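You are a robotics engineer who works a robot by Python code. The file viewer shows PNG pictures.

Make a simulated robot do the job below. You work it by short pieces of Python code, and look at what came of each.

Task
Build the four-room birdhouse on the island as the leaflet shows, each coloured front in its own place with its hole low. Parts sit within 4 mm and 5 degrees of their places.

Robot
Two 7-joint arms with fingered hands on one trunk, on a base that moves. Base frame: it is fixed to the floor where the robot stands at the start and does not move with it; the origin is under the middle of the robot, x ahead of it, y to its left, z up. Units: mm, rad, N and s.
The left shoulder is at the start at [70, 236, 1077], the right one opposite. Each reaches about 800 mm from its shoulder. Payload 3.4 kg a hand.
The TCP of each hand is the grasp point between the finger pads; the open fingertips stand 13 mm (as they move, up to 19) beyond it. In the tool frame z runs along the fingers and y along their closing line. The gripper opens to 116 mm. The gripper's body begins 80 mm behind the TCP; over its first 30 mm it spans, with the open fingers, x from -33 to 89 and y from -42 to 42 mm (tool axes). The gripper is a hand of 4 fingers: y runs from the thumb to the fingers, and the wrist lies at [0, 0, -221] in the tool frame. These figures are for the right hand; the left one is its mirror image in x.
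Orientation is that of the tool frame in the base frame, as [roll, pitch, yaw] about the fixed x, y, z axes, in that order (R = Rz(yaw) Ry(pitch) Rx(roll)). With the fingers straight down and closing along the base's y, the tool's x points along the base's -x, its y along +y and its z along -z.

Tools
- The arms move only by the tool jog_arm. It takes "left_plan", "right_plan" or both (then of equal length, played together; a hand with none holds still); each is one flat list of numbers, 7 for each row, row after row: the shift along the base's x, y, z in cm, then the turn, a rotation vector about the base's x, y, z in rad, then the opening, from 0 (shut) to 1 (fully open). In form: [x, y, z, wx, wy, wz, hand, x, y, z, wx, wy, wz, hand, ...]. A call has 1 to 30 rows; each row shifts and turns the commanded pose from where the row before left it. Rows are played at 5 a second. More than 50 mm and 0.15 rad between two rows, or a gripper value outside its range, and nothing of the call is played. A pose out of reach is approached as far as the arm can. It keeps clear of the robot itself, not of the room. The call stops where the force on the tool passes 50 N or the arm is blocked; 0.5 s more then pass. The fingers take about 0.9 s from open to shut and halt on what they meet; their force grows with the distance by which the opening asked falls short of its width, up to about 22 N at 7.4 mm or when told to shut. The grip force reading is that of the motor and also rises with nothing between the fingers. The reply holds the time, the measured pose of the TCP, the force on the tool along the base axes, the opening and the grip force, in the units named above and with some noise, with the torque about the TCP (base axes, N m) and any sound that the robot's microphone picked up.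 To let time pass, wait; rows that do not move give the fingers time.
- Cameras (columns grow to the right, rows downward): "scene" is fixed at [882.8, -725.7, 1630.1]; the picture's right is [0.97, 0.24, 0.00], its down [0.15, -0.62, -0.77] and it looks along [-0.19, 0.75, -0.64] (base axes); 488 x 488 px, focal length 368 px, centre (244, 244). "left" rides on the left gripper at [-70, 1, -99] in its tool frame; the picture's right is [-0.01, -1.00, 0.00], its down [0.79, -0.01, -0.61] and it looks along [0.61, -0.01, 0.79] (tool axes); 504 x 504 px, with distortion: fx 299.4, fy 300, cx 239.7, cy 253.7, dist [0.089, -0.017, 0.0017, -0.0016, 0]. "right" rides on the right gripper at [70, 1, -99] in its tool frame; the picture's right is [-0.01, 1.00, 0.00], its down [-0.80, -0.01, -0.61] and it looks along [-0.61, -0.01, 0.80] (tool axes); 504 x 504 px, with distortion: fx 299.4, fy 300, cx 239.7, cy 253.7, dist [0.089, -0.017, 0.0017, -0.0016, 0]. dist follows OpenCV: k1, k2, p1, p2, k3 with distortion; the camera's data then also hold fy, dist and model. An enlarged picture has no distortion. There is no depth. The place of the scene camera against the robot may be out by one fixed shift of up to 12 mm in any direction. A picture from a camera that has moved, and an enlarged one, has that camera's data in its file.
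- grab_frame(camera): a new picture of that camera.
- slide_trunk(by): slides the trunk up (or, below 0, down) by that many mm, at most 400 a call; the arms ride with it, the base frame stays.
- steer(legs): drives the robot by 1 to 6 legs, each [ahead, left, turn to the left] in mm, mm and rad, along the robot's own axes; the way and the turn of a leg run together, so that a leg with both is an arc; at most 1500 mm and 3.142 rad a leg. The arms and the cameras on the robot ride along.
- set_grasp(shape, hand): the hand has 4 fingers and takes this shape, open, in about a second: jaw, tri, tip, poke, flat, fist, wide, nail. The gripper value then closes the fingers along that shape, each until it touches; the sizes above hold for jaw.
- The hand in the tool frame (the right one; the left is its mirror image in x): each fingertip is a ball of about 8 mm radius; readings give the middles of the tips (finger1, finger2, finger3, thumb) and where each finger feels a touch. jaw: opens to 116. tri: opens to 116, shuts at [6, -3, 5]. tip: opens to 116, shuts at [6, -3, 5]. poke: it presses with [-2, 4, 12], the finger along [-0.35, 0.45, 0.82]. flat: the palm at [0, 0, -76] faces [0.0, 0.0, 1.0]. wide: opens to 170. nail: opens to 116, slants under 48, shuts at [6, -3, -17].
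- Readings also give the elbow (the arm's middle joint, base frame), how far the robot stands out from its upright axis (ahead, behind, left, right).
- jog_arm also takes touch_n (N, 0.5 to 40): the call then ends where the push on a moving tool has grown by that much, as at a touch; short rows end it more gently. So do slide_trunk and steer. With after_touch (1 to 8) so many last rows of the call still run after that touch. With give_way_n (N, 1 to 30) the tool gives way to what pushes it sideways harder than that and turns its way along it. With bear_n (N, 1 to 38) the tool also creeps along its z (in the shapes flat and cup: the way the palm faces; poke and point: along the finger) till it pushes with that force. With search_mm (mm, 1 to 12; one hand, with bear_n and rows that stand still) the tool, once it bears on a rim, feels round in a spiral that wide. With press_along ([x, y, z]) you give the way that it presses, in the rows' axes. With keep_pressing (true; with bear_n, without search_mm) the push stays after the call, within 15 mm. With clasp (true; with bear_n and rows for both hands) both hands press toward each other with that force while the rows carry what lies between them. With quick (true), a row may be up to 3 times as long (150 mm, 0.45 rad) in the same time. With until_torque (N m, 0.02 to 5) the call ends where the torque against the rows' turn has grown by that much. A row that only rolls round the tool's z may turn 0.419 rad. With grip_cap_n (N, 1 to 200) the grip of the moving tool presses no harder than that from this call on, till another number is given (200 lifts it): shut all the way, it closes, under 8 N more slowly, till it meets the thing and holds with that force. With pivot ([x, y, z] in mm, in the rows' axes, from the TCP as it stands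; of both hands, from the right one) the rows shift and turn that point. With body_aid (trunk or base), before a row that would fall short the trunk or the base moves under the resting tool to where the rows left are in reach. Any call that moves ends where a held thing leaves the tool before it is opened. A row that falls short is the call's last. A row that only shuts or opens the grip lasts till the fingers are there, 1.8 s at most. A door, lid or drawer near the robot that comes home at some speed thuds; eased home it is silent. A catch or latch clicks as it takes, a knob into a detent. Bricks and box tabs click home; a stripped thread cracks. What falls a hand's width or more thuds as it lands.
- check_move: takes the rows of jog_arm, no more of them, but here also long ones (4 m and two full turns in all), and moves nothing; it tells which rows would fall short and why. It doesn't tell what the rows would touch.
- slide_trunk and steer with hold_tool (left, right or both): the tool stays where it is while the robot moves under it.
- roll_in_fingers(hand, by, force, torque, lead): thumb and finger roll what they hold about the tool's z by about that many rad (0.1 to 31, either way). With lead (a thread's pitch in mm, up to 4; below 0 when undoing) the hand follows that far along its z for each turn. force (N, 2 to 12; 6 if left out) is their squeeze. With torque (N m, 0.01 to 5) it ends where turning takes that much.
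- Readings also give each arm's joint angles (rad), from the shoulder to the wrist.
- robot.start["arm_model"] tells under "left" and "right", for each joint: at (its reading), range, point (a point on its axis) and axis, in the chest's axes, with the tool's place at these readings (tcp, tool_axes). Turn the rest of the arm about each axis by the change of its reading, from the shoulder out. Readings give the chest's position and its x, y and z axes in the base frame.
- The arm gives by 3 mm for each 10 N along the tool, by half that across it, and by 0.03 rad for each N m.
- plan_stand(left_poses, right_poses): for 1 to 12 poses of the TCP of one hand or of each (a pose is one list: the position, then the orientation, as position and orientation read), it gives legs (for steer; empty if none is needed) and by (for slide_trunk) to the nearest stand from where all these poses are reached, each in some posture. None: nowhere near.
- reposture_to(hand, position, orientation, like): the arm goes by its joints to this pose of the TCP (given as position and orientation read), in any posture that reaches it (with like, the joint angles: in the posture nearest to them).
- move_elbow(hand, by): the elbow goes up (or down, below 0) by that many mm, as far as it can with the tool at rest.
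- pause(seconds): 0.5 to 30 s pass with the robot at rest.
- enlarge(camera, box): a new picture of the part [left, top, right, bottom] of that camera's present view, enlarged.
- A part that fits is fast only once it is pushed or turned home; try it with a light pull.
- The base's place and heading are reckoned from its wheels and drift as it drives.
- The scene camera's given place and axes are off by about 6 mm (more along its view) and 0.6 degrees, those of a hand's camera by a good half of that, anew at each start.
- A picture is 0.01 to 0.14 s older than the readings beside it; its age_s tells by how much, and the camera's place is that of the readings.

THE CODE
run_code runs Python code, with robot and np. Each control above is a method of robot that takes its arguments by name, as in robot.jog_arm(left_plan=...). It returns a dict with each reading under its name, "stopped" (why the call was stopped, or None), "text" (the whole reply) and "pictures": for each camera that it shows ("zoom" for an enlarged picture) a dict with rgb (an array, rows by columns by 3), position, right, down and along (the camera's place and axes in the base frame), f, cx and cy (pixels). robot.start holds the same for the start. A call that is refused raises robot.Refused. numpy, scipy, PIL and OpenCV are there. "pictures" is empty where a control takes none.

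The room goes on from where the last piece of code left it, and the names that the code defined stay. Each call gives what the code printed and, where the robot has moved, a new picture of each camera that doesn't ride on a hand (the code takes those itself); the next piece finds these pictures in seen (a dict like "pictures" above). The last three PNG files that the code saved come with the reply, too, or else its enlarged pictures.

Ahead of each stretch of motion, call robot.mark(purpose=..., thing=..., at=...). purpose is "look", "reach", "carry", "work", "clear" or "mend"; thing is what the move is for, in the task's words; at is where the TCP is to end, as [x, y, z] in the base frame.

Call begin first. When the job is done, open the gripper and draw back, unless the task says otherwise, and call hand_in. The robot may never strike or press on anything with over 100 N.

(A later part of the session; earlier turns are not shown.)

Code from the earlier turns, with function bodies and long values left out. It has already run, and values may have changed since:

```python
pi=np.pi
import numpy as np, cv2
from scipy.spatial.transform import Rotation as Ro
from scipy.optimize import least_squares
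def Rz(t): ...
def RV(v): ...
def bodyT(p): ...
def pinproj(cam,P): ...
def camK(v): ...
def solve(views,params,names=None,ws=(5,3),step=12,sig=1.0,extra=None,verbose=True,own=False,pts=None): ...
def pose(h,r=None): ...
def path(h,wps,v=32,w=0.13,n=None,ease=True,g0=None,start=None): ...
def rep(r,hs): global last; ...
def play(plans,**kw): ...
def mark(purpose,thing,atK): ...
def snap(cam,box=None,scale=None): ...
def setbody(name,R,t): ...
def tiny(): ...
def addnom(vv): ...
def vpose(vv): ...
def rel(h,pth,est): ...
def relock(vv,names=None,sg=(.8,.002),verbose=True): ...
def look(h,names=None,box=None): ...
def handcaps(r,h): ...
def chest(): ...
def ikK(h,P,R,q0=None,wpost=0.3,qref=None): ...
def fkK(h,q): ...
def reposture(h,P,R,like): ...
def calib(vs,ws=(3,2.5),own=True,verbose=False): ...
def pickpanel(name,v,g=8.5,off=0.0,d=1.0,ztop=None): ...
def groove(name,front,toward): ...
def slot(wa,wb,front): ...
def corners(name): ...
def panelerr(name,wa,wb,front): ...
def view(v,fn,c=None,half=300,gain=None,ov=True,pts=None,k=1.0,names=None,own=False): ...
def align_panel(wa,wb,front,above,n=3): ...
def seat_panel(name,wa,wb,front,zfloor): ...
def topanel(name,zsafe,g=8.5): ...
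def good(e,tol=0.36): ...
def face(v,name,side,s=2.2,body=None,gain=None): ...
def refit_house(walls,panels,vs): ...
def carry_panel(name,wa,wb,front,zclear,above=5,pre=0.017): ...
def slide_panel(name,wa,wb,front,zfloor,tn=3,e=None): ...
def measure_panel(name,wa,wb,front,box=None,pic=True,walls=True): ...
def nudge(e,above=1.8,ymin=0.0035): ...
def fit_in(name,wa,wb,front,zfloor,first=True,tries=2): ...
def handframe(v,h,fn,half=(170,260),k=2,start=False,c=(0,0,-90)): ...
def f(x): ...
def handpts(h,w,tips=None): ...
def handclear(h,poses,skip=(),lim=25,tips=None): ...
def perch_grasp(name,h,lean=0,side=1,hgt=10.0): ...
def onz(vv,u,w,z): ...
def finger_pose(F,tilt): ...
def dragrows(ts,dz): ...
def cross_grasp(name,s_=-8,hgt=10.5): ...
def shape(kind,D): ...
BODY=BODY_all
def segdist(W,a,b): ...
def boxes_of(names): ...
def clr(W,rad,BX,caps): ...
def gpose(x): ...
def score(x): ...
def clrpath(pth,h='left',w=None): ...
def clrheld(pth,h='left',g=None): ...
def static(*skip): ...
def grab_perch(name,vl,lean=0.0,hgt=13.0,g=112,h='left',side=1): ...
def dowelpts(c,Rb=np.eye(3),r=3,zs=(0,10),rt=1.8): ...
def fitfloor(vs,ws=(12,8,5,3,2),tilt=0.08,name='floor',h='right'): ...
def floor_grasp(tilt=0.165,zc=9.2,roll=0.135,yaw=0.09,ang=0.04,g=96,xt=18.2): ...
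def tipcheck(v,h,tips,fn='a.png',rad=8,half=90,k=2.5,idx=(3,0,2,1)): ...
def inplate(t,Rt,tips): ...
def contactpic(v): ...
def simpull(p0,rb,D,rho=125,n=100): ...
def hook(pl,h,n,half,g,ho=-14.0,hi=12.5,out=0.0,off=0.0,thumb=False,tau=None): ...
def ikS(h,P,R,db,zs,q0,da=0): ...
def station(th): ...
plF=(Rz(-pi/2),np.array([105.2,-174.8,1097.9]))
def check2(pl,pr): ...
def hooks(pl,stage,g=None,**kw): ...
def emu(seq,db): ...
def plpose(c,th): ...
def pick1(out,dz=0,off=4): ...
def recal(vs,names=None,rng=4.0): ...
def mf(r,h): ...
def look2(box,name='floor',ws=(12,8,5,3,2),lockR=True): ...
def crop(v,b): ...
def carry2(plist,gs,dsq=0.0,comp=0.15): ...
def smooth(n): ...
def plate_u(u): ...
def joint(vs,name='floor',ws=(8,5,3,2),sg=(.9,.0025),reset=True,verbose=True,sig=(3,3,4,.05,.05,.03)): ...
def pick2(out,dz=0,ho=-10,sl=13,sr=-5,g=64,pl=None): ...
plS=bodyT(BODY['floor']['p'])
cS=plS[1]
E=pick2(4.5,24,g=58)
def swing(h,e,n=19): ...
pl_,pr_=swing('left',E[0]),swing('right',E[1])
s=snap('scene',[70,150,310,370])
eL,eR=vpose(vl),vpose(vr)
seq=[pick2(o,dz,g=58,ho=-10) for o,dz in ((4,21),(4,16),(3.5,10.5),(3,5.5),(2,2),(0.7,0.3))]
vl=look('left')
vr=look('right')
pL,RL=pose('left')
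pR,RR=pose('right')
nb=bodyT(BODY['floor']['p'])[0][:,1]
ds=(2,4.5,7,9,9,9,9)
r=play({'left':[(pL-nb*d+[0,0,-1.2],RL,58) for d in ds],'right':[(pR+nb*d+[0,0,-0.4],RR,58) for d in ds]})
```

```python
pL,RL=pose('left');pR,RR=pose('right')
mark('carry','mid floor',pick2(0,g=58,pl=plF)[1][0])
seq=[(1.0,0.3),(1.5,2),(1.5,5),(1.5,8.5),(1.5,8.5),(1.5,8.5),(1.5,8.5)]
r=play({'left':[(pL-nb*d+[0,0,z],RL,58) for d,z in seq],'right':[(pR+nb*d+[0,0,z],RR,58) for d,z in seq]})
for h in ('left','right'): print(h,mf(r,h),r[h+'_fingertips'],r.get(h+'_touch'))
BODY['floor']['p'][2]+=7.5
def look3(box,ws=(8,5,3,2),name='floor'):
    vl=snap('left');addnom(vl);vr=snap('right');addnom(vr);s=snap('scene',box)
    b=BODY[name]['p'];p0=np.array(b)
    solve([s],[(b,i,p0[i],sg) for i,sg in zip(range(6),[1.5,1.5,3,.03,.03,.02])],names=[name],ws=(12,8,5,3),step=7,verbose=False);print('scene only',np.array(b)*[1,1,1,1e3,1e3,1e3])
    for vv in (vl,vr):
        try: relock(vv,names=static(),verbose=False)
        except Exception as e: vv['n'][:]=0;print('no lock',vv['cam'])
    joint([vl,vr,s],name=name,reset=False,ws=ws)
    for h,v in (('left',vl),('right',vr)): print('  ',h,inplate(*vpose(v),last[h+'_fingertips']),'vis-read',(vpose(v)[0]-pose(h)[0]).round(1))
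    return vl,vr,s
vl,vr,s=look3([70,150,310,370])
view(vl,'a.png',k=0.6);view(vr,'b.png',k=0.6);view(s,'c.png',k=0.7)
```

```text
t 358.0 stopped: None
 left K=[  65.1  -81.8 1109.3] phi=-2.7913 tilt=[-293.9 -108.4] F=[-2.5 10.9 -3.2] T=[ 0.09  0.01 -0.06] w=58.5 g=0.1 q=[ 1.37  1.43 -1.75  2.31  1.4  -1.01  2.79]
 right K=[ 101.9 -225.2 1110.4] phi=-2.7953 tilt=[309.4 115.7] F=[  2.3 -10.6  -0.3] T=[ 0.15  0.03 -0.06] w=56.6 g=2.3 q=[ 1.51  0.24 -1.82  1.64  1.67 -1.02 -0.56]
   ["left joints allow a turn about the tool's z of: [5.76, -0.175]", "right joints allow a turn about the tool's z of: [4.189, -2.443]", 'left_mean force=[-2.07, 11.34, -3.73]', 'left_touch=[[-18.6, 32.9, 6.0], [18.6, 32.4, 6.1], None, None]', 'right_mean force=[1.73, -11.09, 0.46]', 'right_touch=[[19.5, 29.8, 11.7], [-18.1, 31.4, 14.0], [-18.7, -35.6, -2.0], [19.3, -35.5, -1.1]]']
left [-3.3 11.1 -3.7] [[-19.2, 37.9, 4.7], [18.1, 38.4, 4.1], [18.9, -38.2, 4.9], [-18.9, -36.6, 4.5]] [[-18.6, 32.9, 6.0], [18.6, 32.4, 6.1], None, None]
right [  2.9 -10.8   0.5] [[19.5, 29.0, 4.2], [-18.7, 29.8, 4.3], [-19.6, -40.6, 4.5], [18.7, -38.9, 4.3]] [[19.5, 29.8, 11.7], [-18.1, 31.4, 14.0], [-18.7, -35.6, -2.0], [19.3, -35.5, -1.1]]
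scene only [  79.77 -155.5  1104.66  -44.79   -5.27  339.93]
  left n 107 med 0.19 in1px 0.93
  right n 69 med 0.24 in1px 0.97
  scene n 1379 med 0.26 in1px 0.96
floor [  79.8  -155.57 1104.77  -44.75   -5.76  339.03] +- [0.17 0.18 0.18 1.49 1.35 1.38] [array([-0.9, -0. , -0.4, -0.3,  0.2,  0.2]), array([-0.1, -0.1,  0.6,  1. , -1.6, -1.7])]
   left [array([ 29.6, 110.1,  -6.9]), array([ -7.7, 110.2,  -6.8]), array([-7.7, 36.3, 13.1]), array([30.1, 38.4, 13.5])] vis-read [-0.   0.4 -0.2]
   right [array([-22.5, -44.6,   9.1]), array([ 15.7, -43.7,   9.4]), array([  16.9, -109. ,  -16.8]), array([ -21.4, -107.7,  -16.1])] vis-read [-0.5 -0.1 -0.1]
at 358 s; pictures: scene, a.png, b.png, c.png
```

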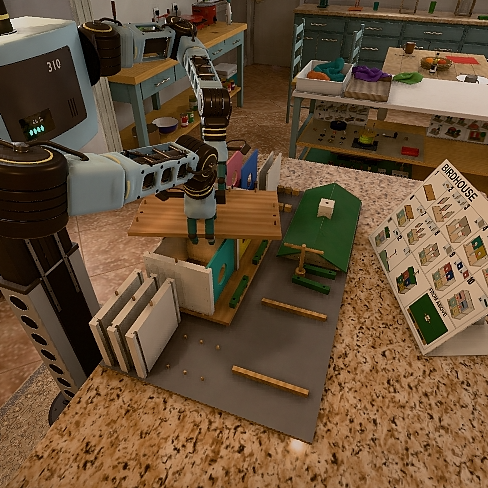

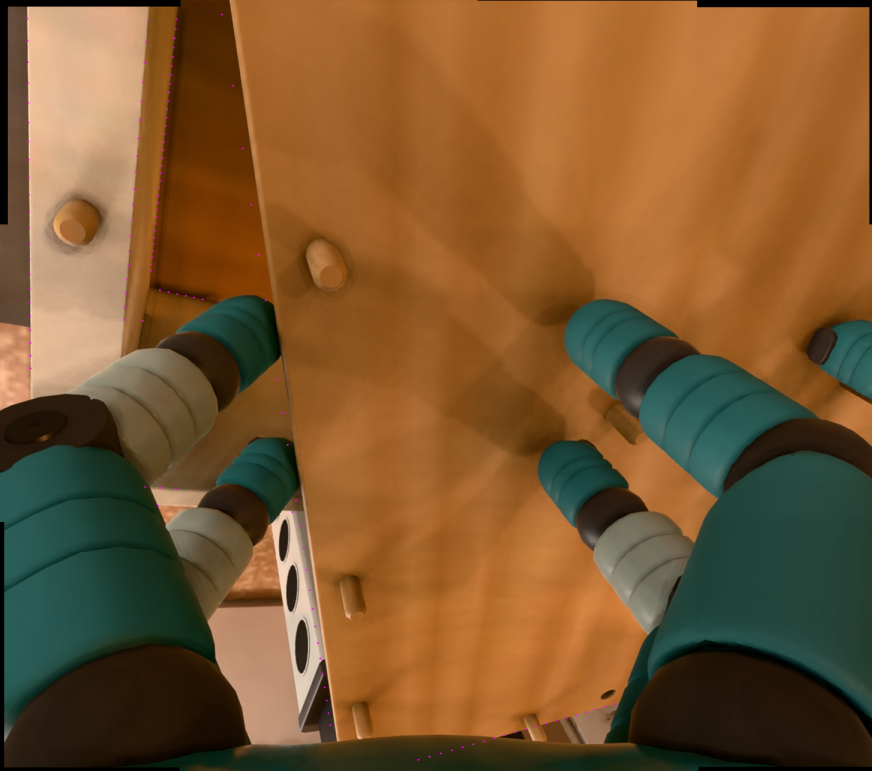

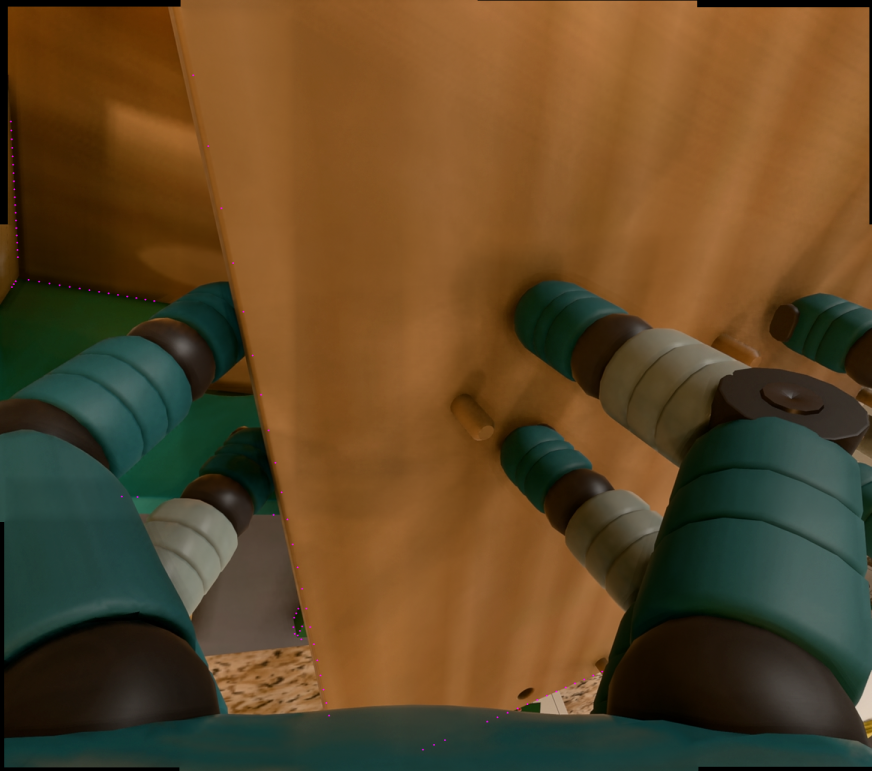

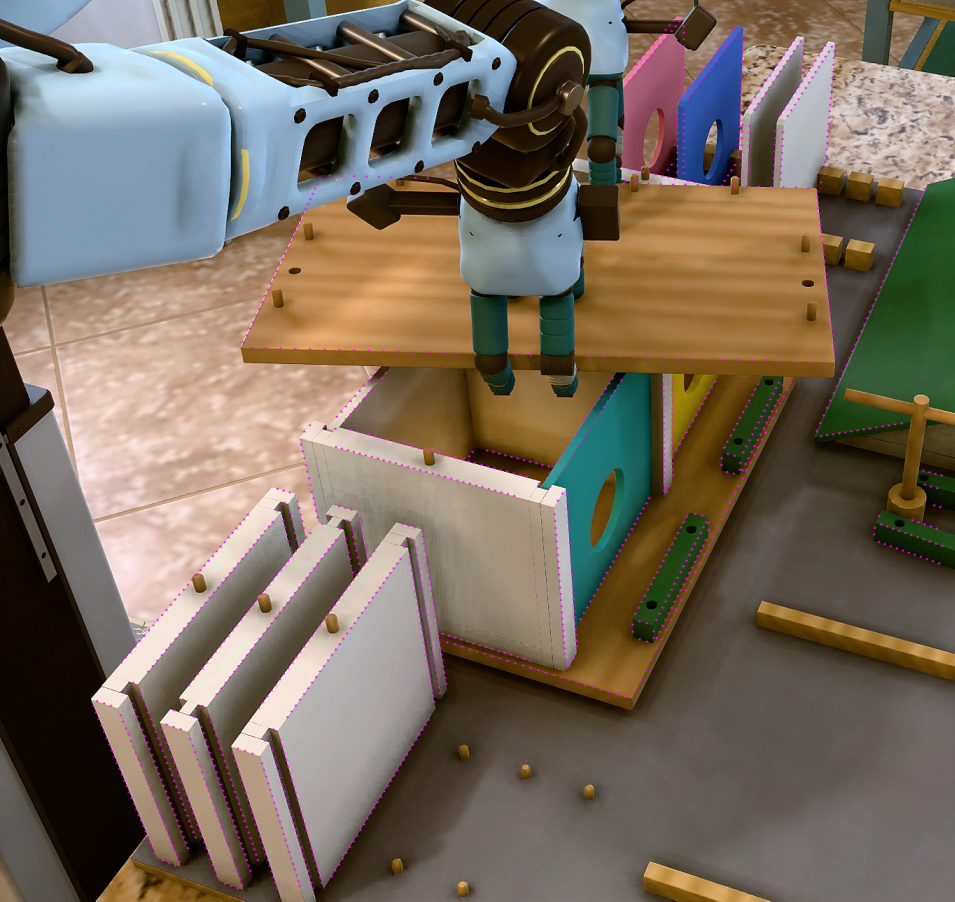

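```python
pL,RL=pose('left');pR,RR=pose('right');Rb,tb=bodyT(BODY['floor']['p'])
ex=Rz(BODY['floor']['p'][5])[:,0];piv=pR+RR@[0,-40,5]
print('inner before',(pR+RR@[0,30,5])[2],'after',(piv+RV(ex*0.12)@(RR@[0,70,0]))[2])
pl_=[];pr_=[]
for f,u in ((0.3,0.05),(0.6,0.2),(0.85,0.45),(1,0.75),(1,1),(1,1),(1,1),(1,1)):
    D=RV(ex*0.12*f);pr_.append((piv+D@(pR-piv)+[0,0,8*u],D@RR,58));pl_.append((pL+[0,0,16*u],RL,58))
vl1,vr1=vl,vr
r=play({'left':pl_,'right':pr_})
for h in ('left','right'): print(h,mf(r,h),r[h+'_fingertips'],r.get(h+'_touch'))
BODY['floor']['p'][2]+=12;BODY['floor']['p'][3]=0;BODY['floor']['p'][4]=0
vl,vr,s=look3([70,150,310,370])
view(vl,'a.png',k=0.6);view(vr,'b.png',k=0.6);view(s,'c.png',k=0.7)
```

```text
inner before 1115.5893036840844 after 1123.3325406018992
t 360.2 stopped: None
 left K=[  65.6  -82.9 1125.8] phi=-2.7913 tilt=[-297.8 -108.8] F=[-2.8  6.  -1.4] T=[ 0.05  0.02 -0.02] w=57.4 g=0.0 q=[ 1.39  1.44 -1.72  2.33  1.44 -1.05  2.78]
 right K=[ 102.4 -225.9 1122.2] phi=-2.7953 tilt=[405. 150.] F=[ 2.  -5.7 -1. ] T=[0.07 0.02 0.01] w=53.8 g=1.3 q=[ 1.47  0.32 -1.77  1.68  1.71 -0.98 -0.64]
   ["left joints allow a turn about the tool's z of: [5.76, -0.175]", "right joints allow a turn about the tool's z of: [4.189, -2.269]", 'left_mean force=[-1.2, 5.93, -2.07]', 'left_touch=[[-17.8, 29.8, 6.7], [19.0, 30.4, 7.9], None, None]', 'right_mean force=[1.17, -5.91, -1.13]', 'right_touch=[[19.0, 26.3, 11.8], [-18.4, 28.1, 11.5], [-19.2, -35.6, -11.2], [19.1, -35.3, -10.9]]']
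left [-1.8  5.8 -2.1] [[-19.1, 36.0, 5.1], [18.5, 37.3, 4.5], [18.9, -38.2, 4.9], [-18.9, -36.6, 4.5]] [[-17.8, 29.8, 6.7], [19.0, 30.4, 7.9], None, None]
right [ 1.8 -5.8 -1.1] [[18.8, 30.5, 4.4], [-18.9, 30.6, 4.9], [-18.7, -36.5, 5.1], [19.3, -36.7, 4.6]] [[19.0, 26.3, 11.8], [-18.4, 28.1, 11.5], [-19.2, -35.6, -11.2], [19.1, -35.3, -10.9]]
scene only [  79.92 -155.3  1113.31   14.99   10.59  340.56]
  left n 105 med 0.17 in1px 0.95
  right n 34 med 0.19 in1px 0.88
  scene n 1334 med 0.25 in1px 0.93
floor [  80.04 -155.44 1113.28   13.16   11.11  341.77] +- [0.19 0.3  0.3  2.63 1.95 2.36] [array([-0.9, -0.4,  0.3, -0.1,  1.3, -0.4]), array([ 0.1, -0. , -0.7,  2. , -1. ,  2.1])]
   left [array([ 29.3, 106.1,  -5.4]), array([ -8.3, 107.2,  -5.6]), array([-8.3, 35.8, 19.1]), array([29.5, 37.8, 19.3])] vis-read [-0.4  0.2 -0.2]
   right [array([-22.1, -43.3,  17.8]), array([ 15.6, -42.8,  17.4]), array([  15.6, -103.8,  -10.7]), array([ -22.4, -104.3,  -10.3])] vis-read [-0.9  0.7 -0.9]
at 360 s; pictures: scene, a.png, b.png, c.png
```

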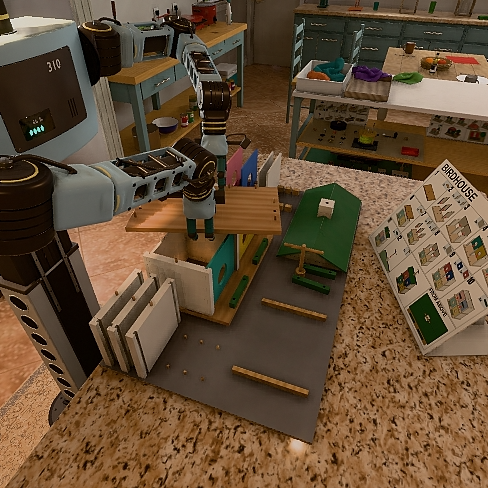

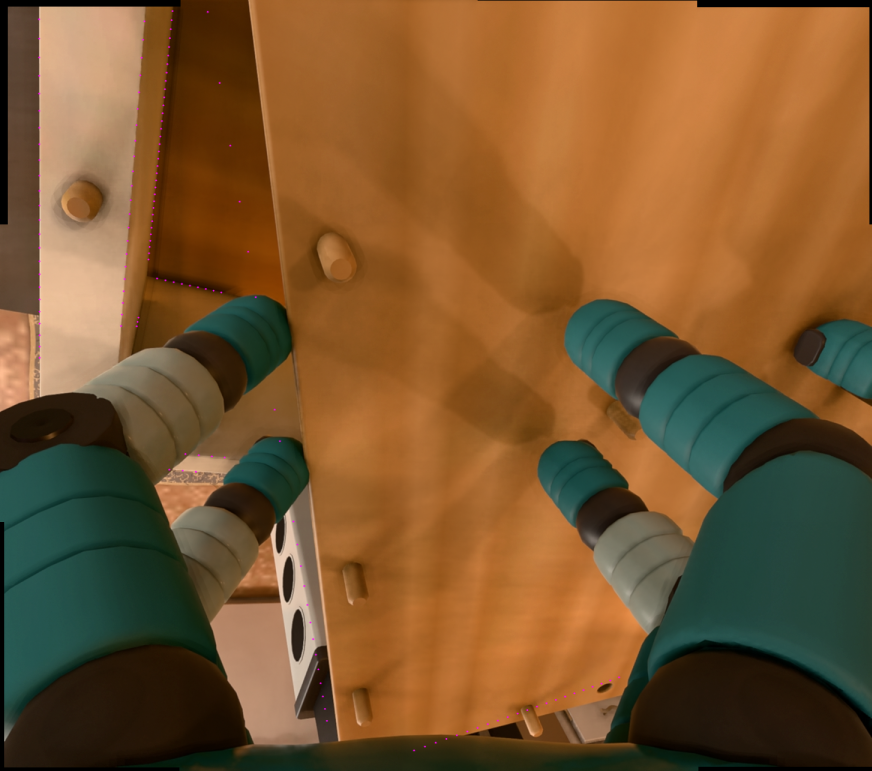

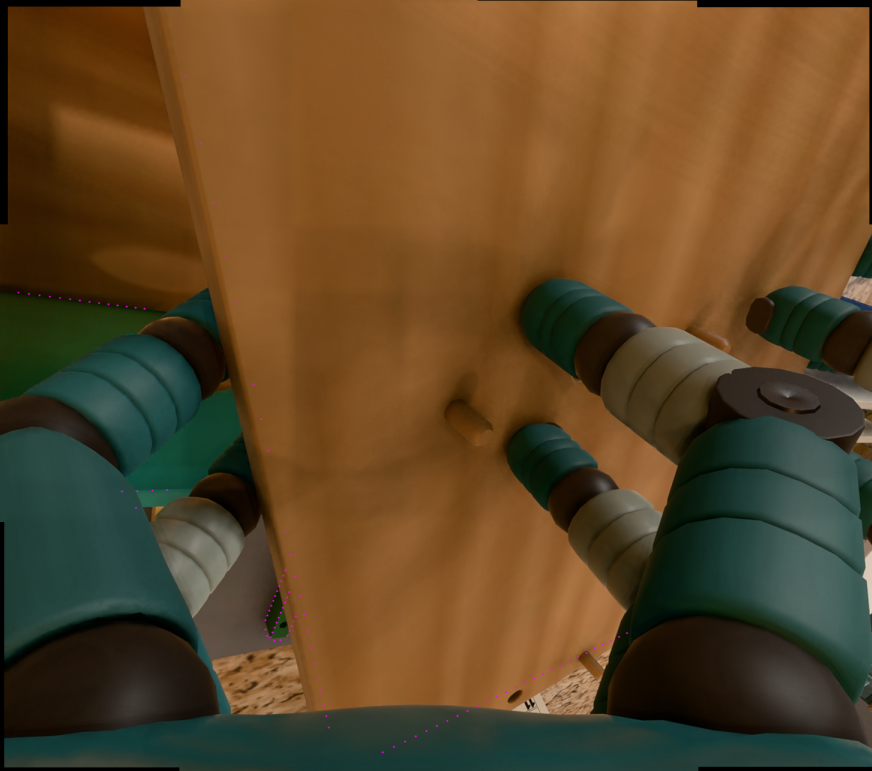

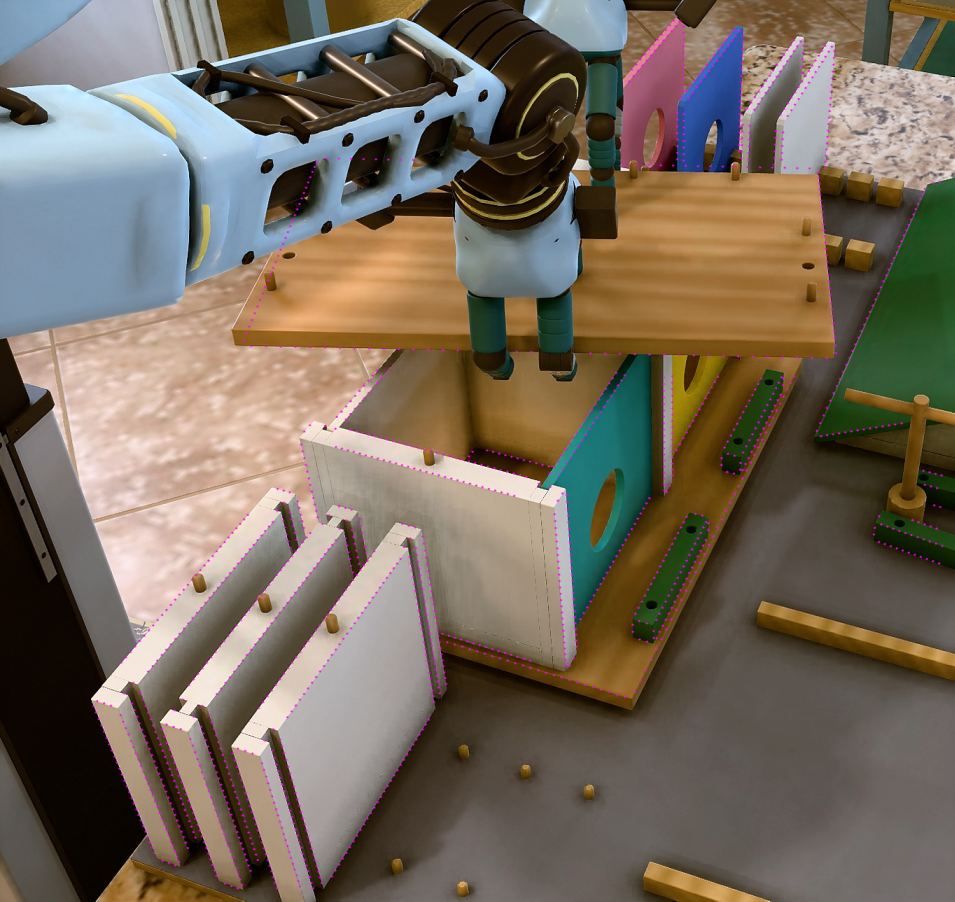

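```python
for h in ('left','right'):
    p,R=pose(h);print(h,[None if q is None else (p+R@q).round(1) for q in last[h+'_touch']],[(p+R@q).round(1) for q in last[h+'_fingertips']])
BODY['floor']['p'][:]=[80,-160,1119,-0.04,-0.01,0.34]
def fitcorners(v,pix,loc,name='floor'):
    cam=camK(v);b=BODY[name]['p'];p0=np.array(b)
    def f(x):
        R,t=bodyT(x);return np.r_[(pinproj(cam,np.array(loc,float)@R.T+t)[0]-np.array(pix)).ravel(),(x-p0)/[5,5,5,.1,.1,.1]]
    x=least_squares(f,p0).x;b[:]=list(x);print(x*[1,1,1,1e3,1e3,1e3],f(x).round(1))
fitcorners(s,np.array([(233,330),(233,345),(833,342),(833,356),(818,175),(808,266),(289,256)])/0.7,[(-175,-105,0),(-175,-105,-12),(175,-105,0),(175,-105,-12),(175,105,0),(163,-20,0),(-163,-20,0)])
for vv in (vl,vr): vv['n'][:]=0
relock(vl,names=static('floor'))
joint([vl,vr,s],reset=False,ws=(12,8,5,3,2))
for h,v in (('left',vl),('right',vr)): print('  ',h,inplate(*vpose(v),last[h+'_fingertips']),inplate(*vpose(v),[q for q in last[h+'_touch'] if q]))
view(vl,'a.png',k=0.6);view(vr,'b.png',k=0.6);view(s,'c.png',k=0.7)
```

```text
left [array([  73.4,  -52.2, 1110. ]), array([  38.8,  -64.7, 1108.7]), None, None] [array([  72.4,  -45.8, 1109.6]), array([  36.6,  -57.4, 1109.7]), array([  60.8, -124.9, 1133.3]), array([  95.8, -110.4, 1133.1])]
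right [array([  74.8, -205.3, 1123. ]), array([ 109.5, -191.2, 1123.9]), array([ 133. , -254.2, 1116.8]), array([  96.9, -266.8, 1116.9])] [array([  74.8, -204.6, 1131.5]), array([ 110.2, -191.5, 1130.9]), array([ 130.4, -248.5, 1101.8]), array([  94.8, -261.8, 1102.3])]
[  79.58 -159.45 1119.15  -68.99  -31.01  327.24] [-2.9 -1.6  2.5  1.5  1.2 -2.  -0.6  2.7 -0.1  0.1 -0.8 -0.7  0.7  0.1 -0.1  0.1  0.  -0.3 -0.2 -0.1]
  left n 91 med 0.17 in1px 0.99
  left n 132 med 0.14 in1px 0.99
  right n 66 med 0.34 in1px 0.91
  scene n 1385 med 0.26 in1px 0.93
floor [  80.46 -160.19 1119.62  -62.77  -26.1   329.37] +- [0.18 0.17 0.18 1.36 1.13 1.1 ] [array([-1.3, -0.3,  0.7,  0.6,  1.6,  0.4]), array([-1. , -0.3, -2.5, -0.6,  1.3,  2.8])]
   left [array([ 28.7, 111.8,  -3.1]), array([ -8.9, 112.4,  -2.9]), array([-7.8, 39.2, 15.8]), array([30. , 41.7, 15.8])] [array([ 27.6, 105.4,  -3.1]), array([ -9.2, 104.8,  -4.4])]
   right [array([-21.4, -41.3,   9.2]), array([ 16.3, -40.3,   8.6]), array([ 16.8, -98.6, -24.7]), array([-21.2, -99.6, -24.1])] [array([-21.7, -41.3,   0.7]), array([ 15.7, -39.2,   1.6]), array([  17.5, -105.8,  -10. ]), array([ -20.8, -106. ,   -9.9])]
at 360 s; pictures: a.png, b.png, c.png
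```

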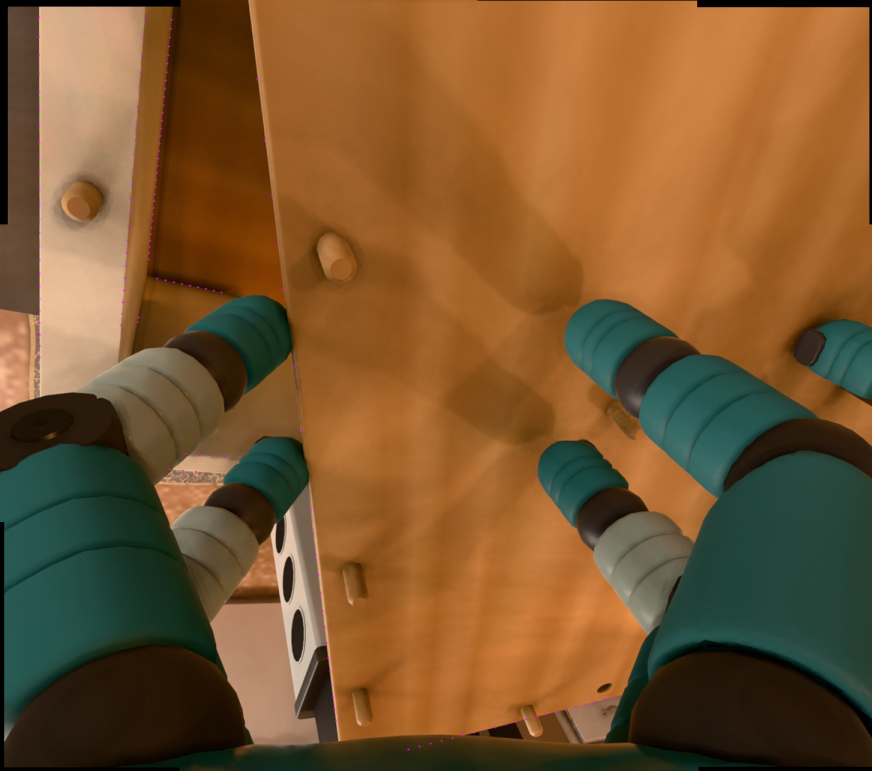

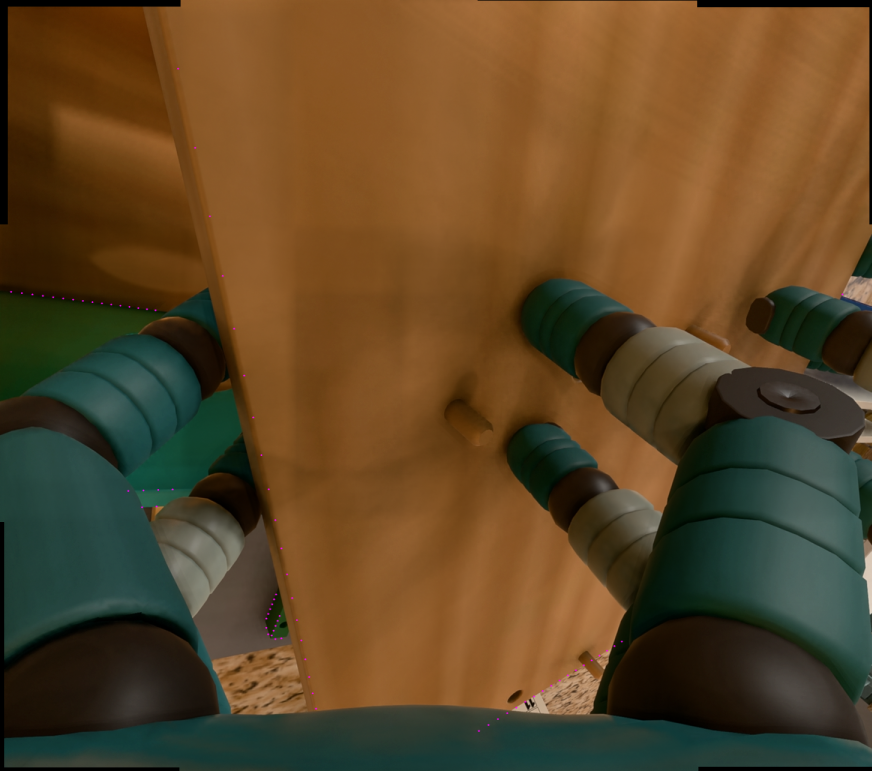

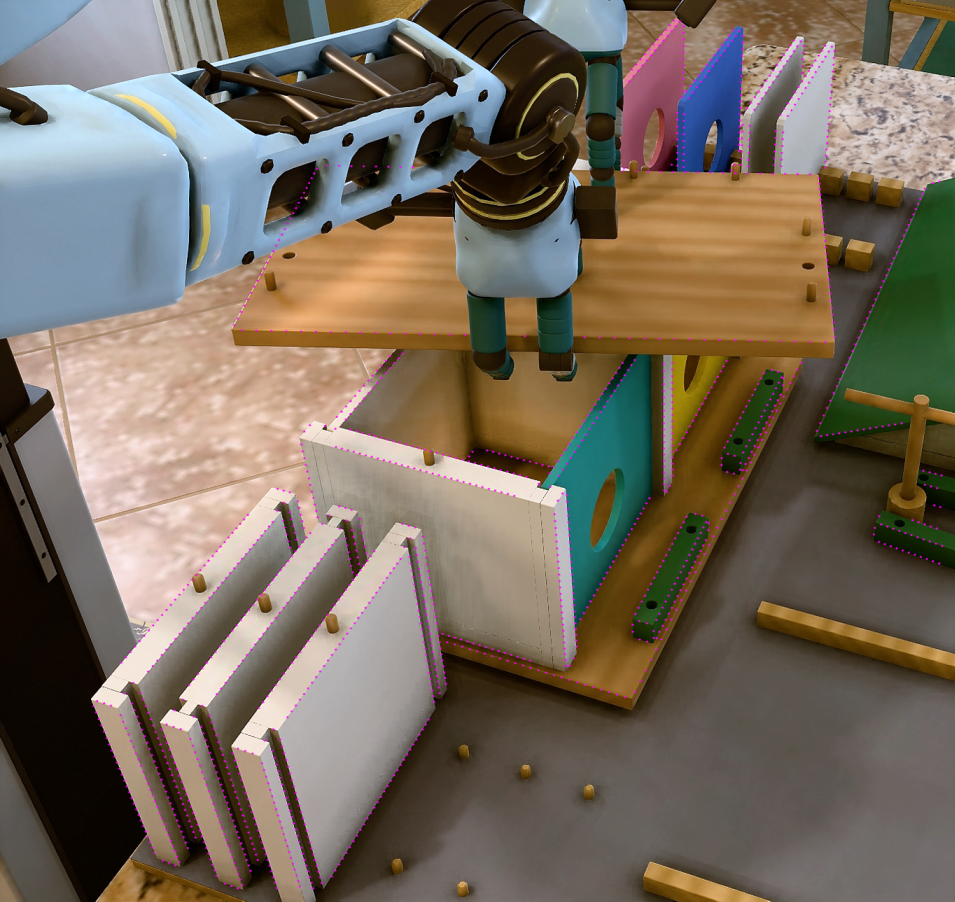

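```python
yw=0.333;Rs=Rz(yw);ts=np.array([85.6,-174.4,1097.3])-Rs@[0,-20,0]
Rb,tb=bodyT(BODY['floor']['p']);rv=Ro.from_matrix(Rs@Rb.T).as_rotvec()
mark('mend','mid floor',pose('right')[0]+[0,0,-28])
pls=[]
for f,d in ((0.5,19),(1,15.5),(1,12),(1,8.5),(1,5),(1,2),(1,-0.5),(1,-1),(1,-1)):
    t=tb+(ts-tb)*f;t[2]=ts[2]+d;pls.append((RV(rv*f)@Rb,t))
r=play(carry2(pls,58),touch_n=4)
for h in ('left','right'): print(h,mf(r,h),r[h+'_fingertips'],r.get(h+'_touch'))
setbody('floor',Rs,ts)
vl,vr,s=look3([70,150,310,370])
view(vl,'a.png',k=0.6);view(vr,'b.png',k=0.6);view(s,'c.png',k=0.7)
```

```text
t 361.9 stopped: stopped in row 6 (left hand): the force on the tool changed by as much as was asked; the commanded pose now lies on the row's line, as far along as the tool got
 left K=[  66.5  -80.5 1121.4] phi=-2.7903 tilt=[-238.3  -87.3] F=[-0.3  0.1 -0.2] T=[-0.01  0.02 -0.03] w=57.6 g=0.0 q=[ 1.39  1.4  -1.71  2.32  1.4  -1.12  2.83]
 right K=[ 100.4 -218.5 1106.1] phi=-2.7893 tilt=[462.5 178.4] F=[-0.6 -0.2  0.2] T=[0.   0.05 0.01] w=58.1 g=0.1 q=[ 1.42  0.33 -1.78  1.64  1.75 -0.92 -0.72]
   ["left joints allow a turn about the tool's z of: [5.76, -0.175]", "right joints allow a turn about the tool's z of: [4.189, -2.269]", 'left_touch=[[-23.3, 39.9, 13.1], None, None, None]']
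left [-0.3  0.1 -0.2] [[-19.8, 37.7, 3.9], [18.8, 37.7, 3.7], [18.9, -38.2, 4.9], [-18.9, -36.6, 4.5]] [[-23.3, 39.9, 13.1], None, None, None]
right [-0.6 -0.2  0.2] [[18.2, 37.0, 4.8], [-19.0, 36.8, 4.0], [-18.7, -36.5, 5.1], [19.3, -36.7, 4.6]] None
scene only [  78.21 -154.73 1099.44    5.33  -11.05  339.88]
  left n 96 med 0.23 in1px 0.9
  right n 53 med 0.27 in1px 0.91
  scene n 1323 med 0.26 in1px 0.92
floor [  78.08 -154.75 1099.79    2.26  -14.54  338.62] +- [0.2  0.22 0.25 2.18 1.68 1.88] [array([-2.1, -0. , -0.1, -0. ,  1.1, -3. ]), array([ 0.2, -1.1, -0.2,  2.3,  0.8,  1.3])]
   left [array([ 33.1, 110.4,   7.6]), array([ -5.5, 109.9,   8.4]), array([-4.3, 36.1, 26.2]), array([33.5, 38.2, 25.5])] vis-read [-0.2  0.7 -0.5]
   right [array([-18.9, -34.2,  20.4]), array([ 18.3, -34.2,  20. ]), array([ 18. , -97.3, -17.3]), array([-20. , -98.3, -16. ])] vis-read [-0.2 -1.  -0.4]
at 362 s; pictures: scene, a.png, b.png, c.png
```

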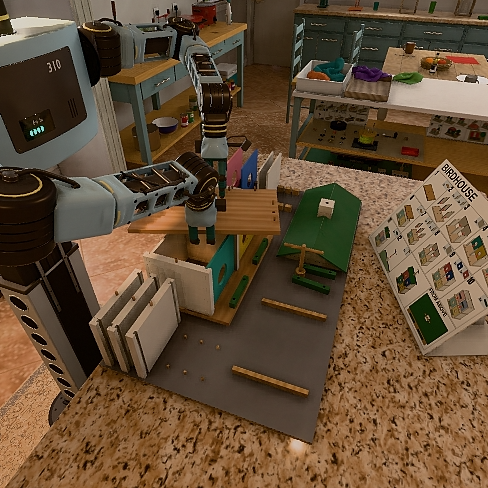

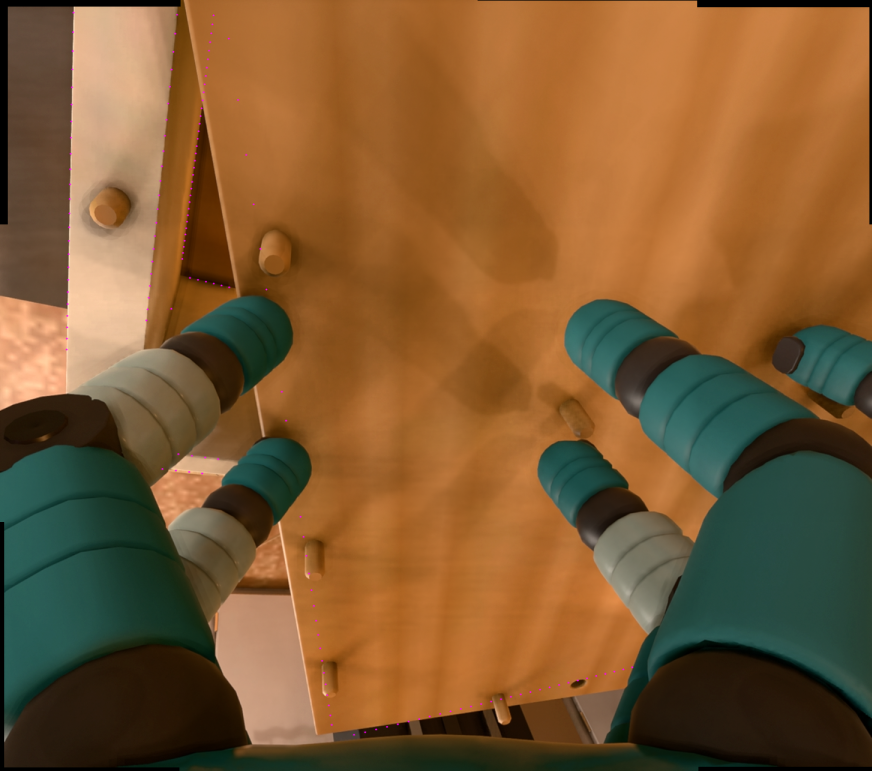

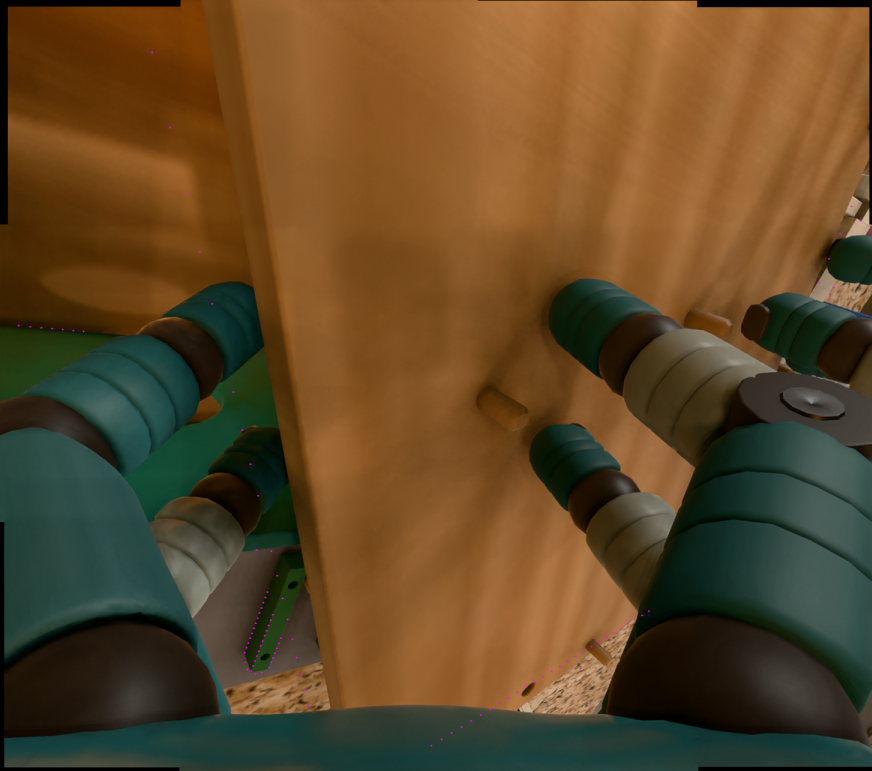

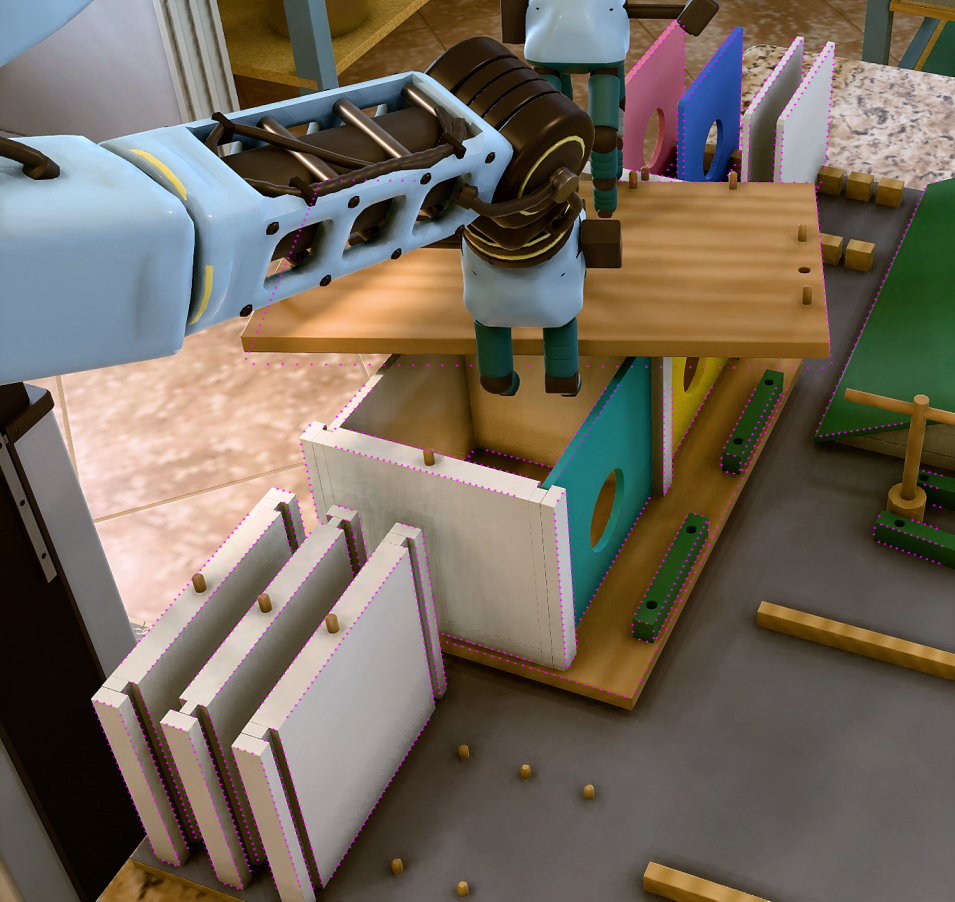

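```python
BODY['floor']['p'][:]=[76,-147,1108,-0.1,-0.03,0.33]
fitcorners(s,np.array([(242,337),(243,351),(829,342),(830,357),(815,184),(804,270)])/0.7,[(-175,-105,0),(-175,-105,-12),(175,-105,0),(175,-105,-12),(175,105,0),(163,-20,0)])
for vv in (vl,vr): vv['n'][:]=0
relock(vl,names=static('floor'))
joint([vl,vr,s],reset=False,ws=(14,8,5,3,2))
for h,v in (('left',vl),('right',vr)): print('  ',h,inplate(*vpose(v),last[h+'_fingertips']),inplate(*vpose(v),[q for q in (last.get(h+'_touch') or []) if q]))
Rb,tb=bodyT(BODY['floor']['p']);print('hole bottom',tb+Rb@[0,-20,-12],'corners bottom',[(tb+Rb@[x,y,-12]).round(1) for x in (-175,0,175) for y in (-105,105)])
for n in ('w4','w5','w6'): print(n,np.array(BODY[n]['p'])*[1,1,1,1e3,1e3,1e3])
view(vl,'a.png',k=0.6);view(vr,'b.png',k=0.6);view(s,'c.png',k=0.7)
```

```text
[  74.69 -147.45 1104.22  -85.35  -50.    326.71] [-1.9 -2.2  2.   2.1  1.3 -1.5 -1.5  1.6 -0.2 -0.1  0.4 -0.  -0.3 -0.1 -0.8  0.1 -0.2 -0. ]
  left n 74 med 0.26 in1px 0.95
  left n 129 med 0.23 in1px 0.95
  right n 109 med 0.39 in1px 0.86
  scene n 1391 med 0.27 in1px 0.92
floor [  74.95 -148.05 1104.8   -76.06  -43.24  330.83] +- [0.18 0.16 0.16 1.14 1.02 1.08] [array([-2.4,  0.1,  0.3,  0.4,  1. , -1.2]), array([-0.5, -1.5, -0.9, -0.4,  2.7,  2.1])]
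   left [array([ 32.9, 102.9,  10.8]), array([ -5.7, 102.1,  11.6]), array([-4.1, 27.1, 23.2]), array([33.7, 29.5, 22.8])] [array([ 36.2, 103.6,   1.3])]
   right [array([-18.3, -43.5,  12.1]), array([ 18.9, -43.3,  11.8]), array([  19. , -103. ,  -30.7]), array([ -19. , -104.3,  -29.6])] []
hole bottom [  81.93 -167.81 1094.57] corners bottom [array([ -56.1, -304.9, 1099. ]), array([-123.9, -107. , 1081. ]), array([ 109.4, -247.9, 1101.9]), array([  41.6,  -50. , 1083.8]), array([ 274.8, -191. , 1104.7]), array([ 207. ,    7. , 1086.7])]
w4 [   85.5   -337.65  1085.84     2.22     0.24 -3138.56]
w5 [  85.37 -174.72 1085.77    4.69    0.63 3152.02]
w6 [  84.81  -11.18 1085.83    1.98    1.05    3.11]
at 362 s; pictures: a.png, b.png, c.png
```

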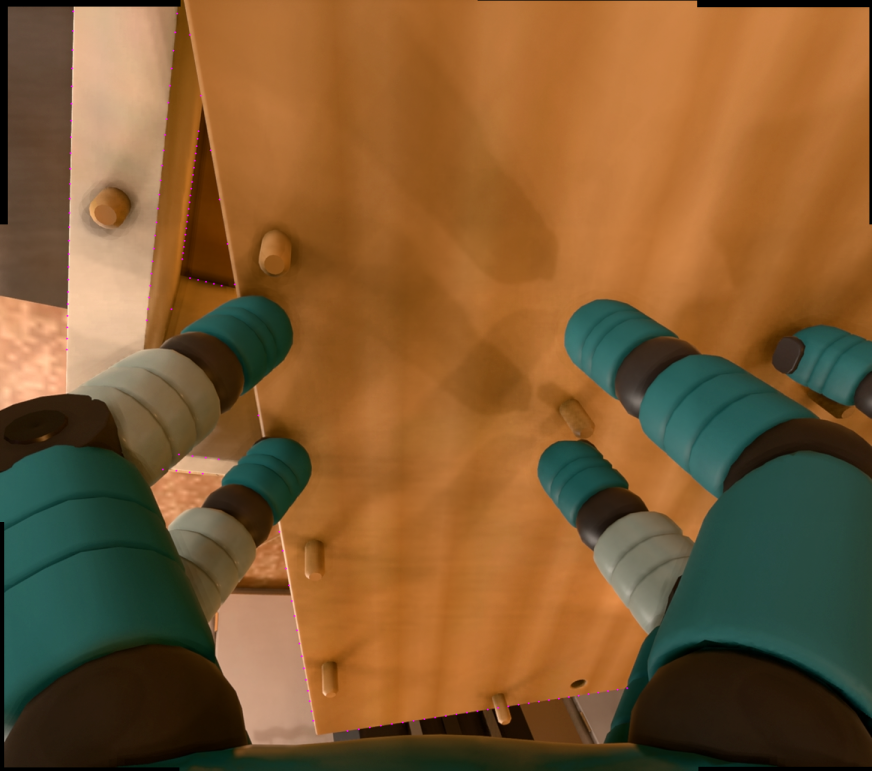

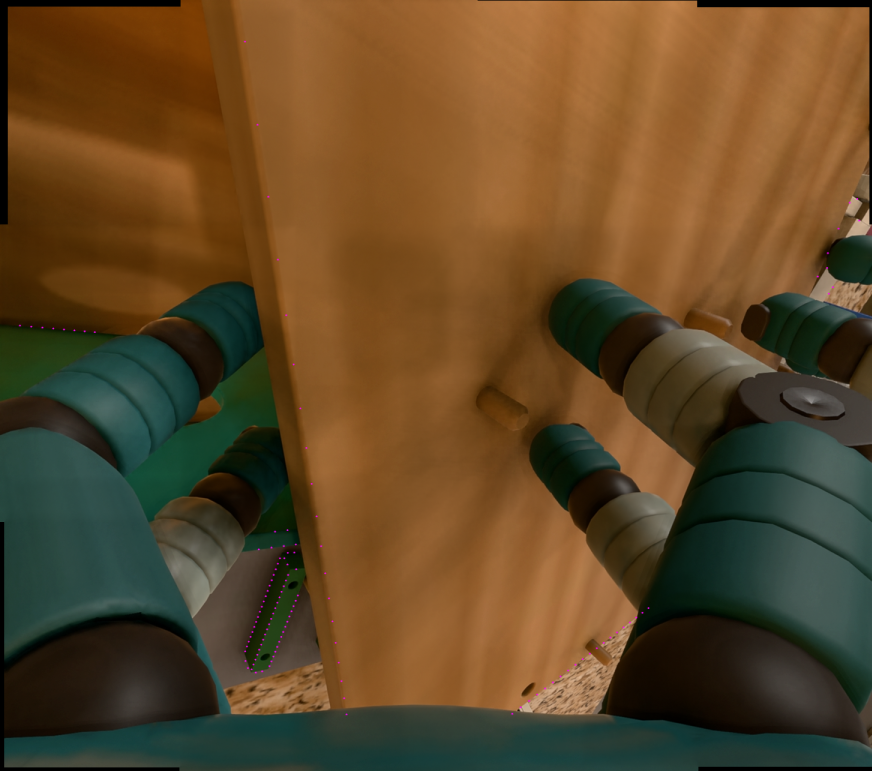

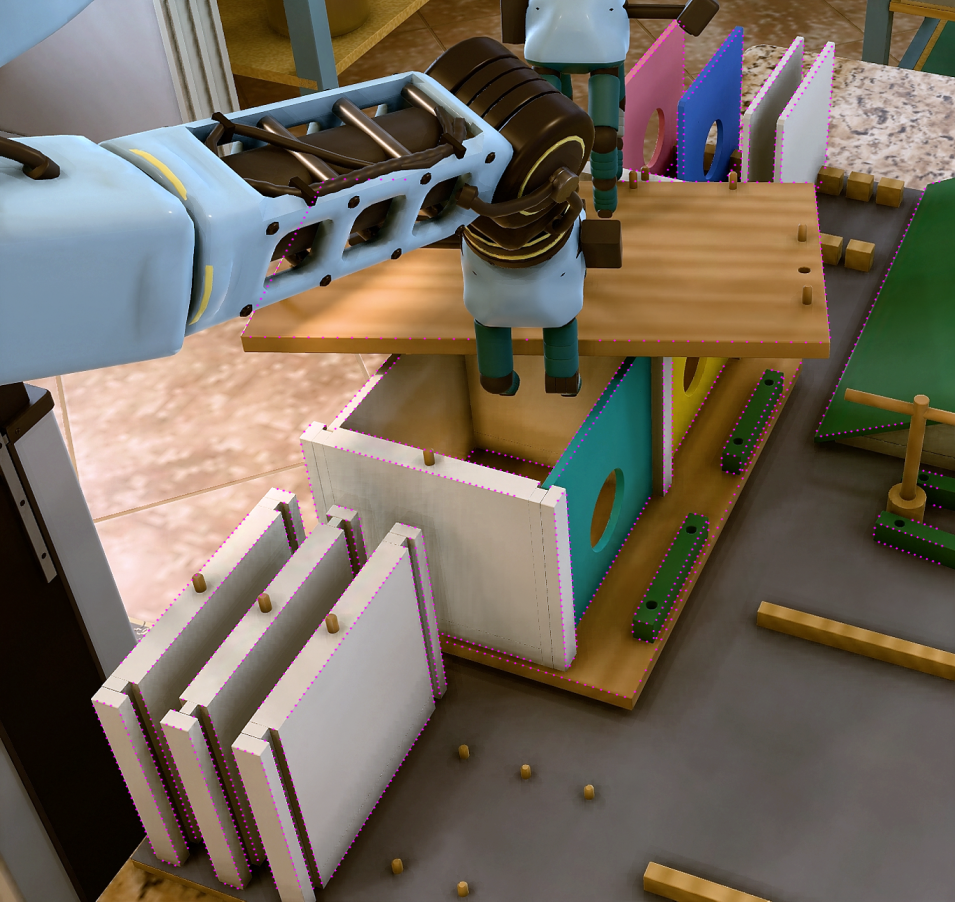

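```python
plT=bodyT(BODY['floor']['p']);Rl=Rz(0.331);plL=(Rl,np.array([85.5,-174.6,1097.2])-Rl@[0,-20,0])
def hookw(pl,out,dz=0,ho=-16.5,hi=10.0,sl=13,sr=-3,g=58):
    l=hook(pl,'left',(0,1),105,g,ho=ho,hi=hi,out=out,off=-sl);q=hook(pl,'right',(0,-1),105,g,ho=ho,hi=hi,thumb=True,out=out,off=sr)
    return (l[0]+[0,0,dz],l[1],g),(q[0]+[0,0,dz],q[1],g)
eL,eR=vpose(vl),vpose(vr)
# left: keep world orientation of the level hook, tips beside the tilted front edge
RLw=hookw(plL,0)[0][1]
def leftat(y,z,x=13): return (plT[1]+plT[0]@[x,y,z]-RLw@[0,37,5],RLw,58)
pl_=[(eL[0]+[-1,3,2.5],eL[1],58),(leftat(112,12)[0],RV(Ro.from_matrix(RLw@eL[1].T).as_rotvec()*0.5)@eL[1],58),leftat(115,7),leftat(115.5,2),leftat(115,-2.5),leftat(114,-4.5)]
Rw_=hookw(plL,6,14)[1]
pr_=path('right',[(eR[0]+Rl@[0,-12,1],eR[1],58,5),Rw_],n=6,start=eR)
print(handclear('left',pl_),handclear('right',pr_))
for q in pl_: print(handclear('left',[q]))
print(inplate(Rw_[0],Rw_[1],[[19,-37,5],[19,37,5]]))
tiny()
```

```text
{'floor': 1.0, 'w6': 3.3, 'b3': 6.5} {'floor': 3.1, 'teal': 9.4}
{'floor': 4.6, 'w6': 21.6, 'b3': 21.6}
{'floor': 7.8, 'w6': 17.8, 'b3': 20.4}
{'floor': 4.1, 'w6': 10.8, 'b3': 14.0}
{'floor': 2.7, 'w6': 6.7, 'b3': 10.0}
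{'floor': 2.0, 'w6': 4.3, 'b3': 7.2}
{'floor': 1.0, 'w6': 3.3, 'b3': 6.5}
[array([ -20.9, -124.8,  -20.6]), array([-20.4, -58.3,  11.8])]
at 362 s; pictures: none.png
```

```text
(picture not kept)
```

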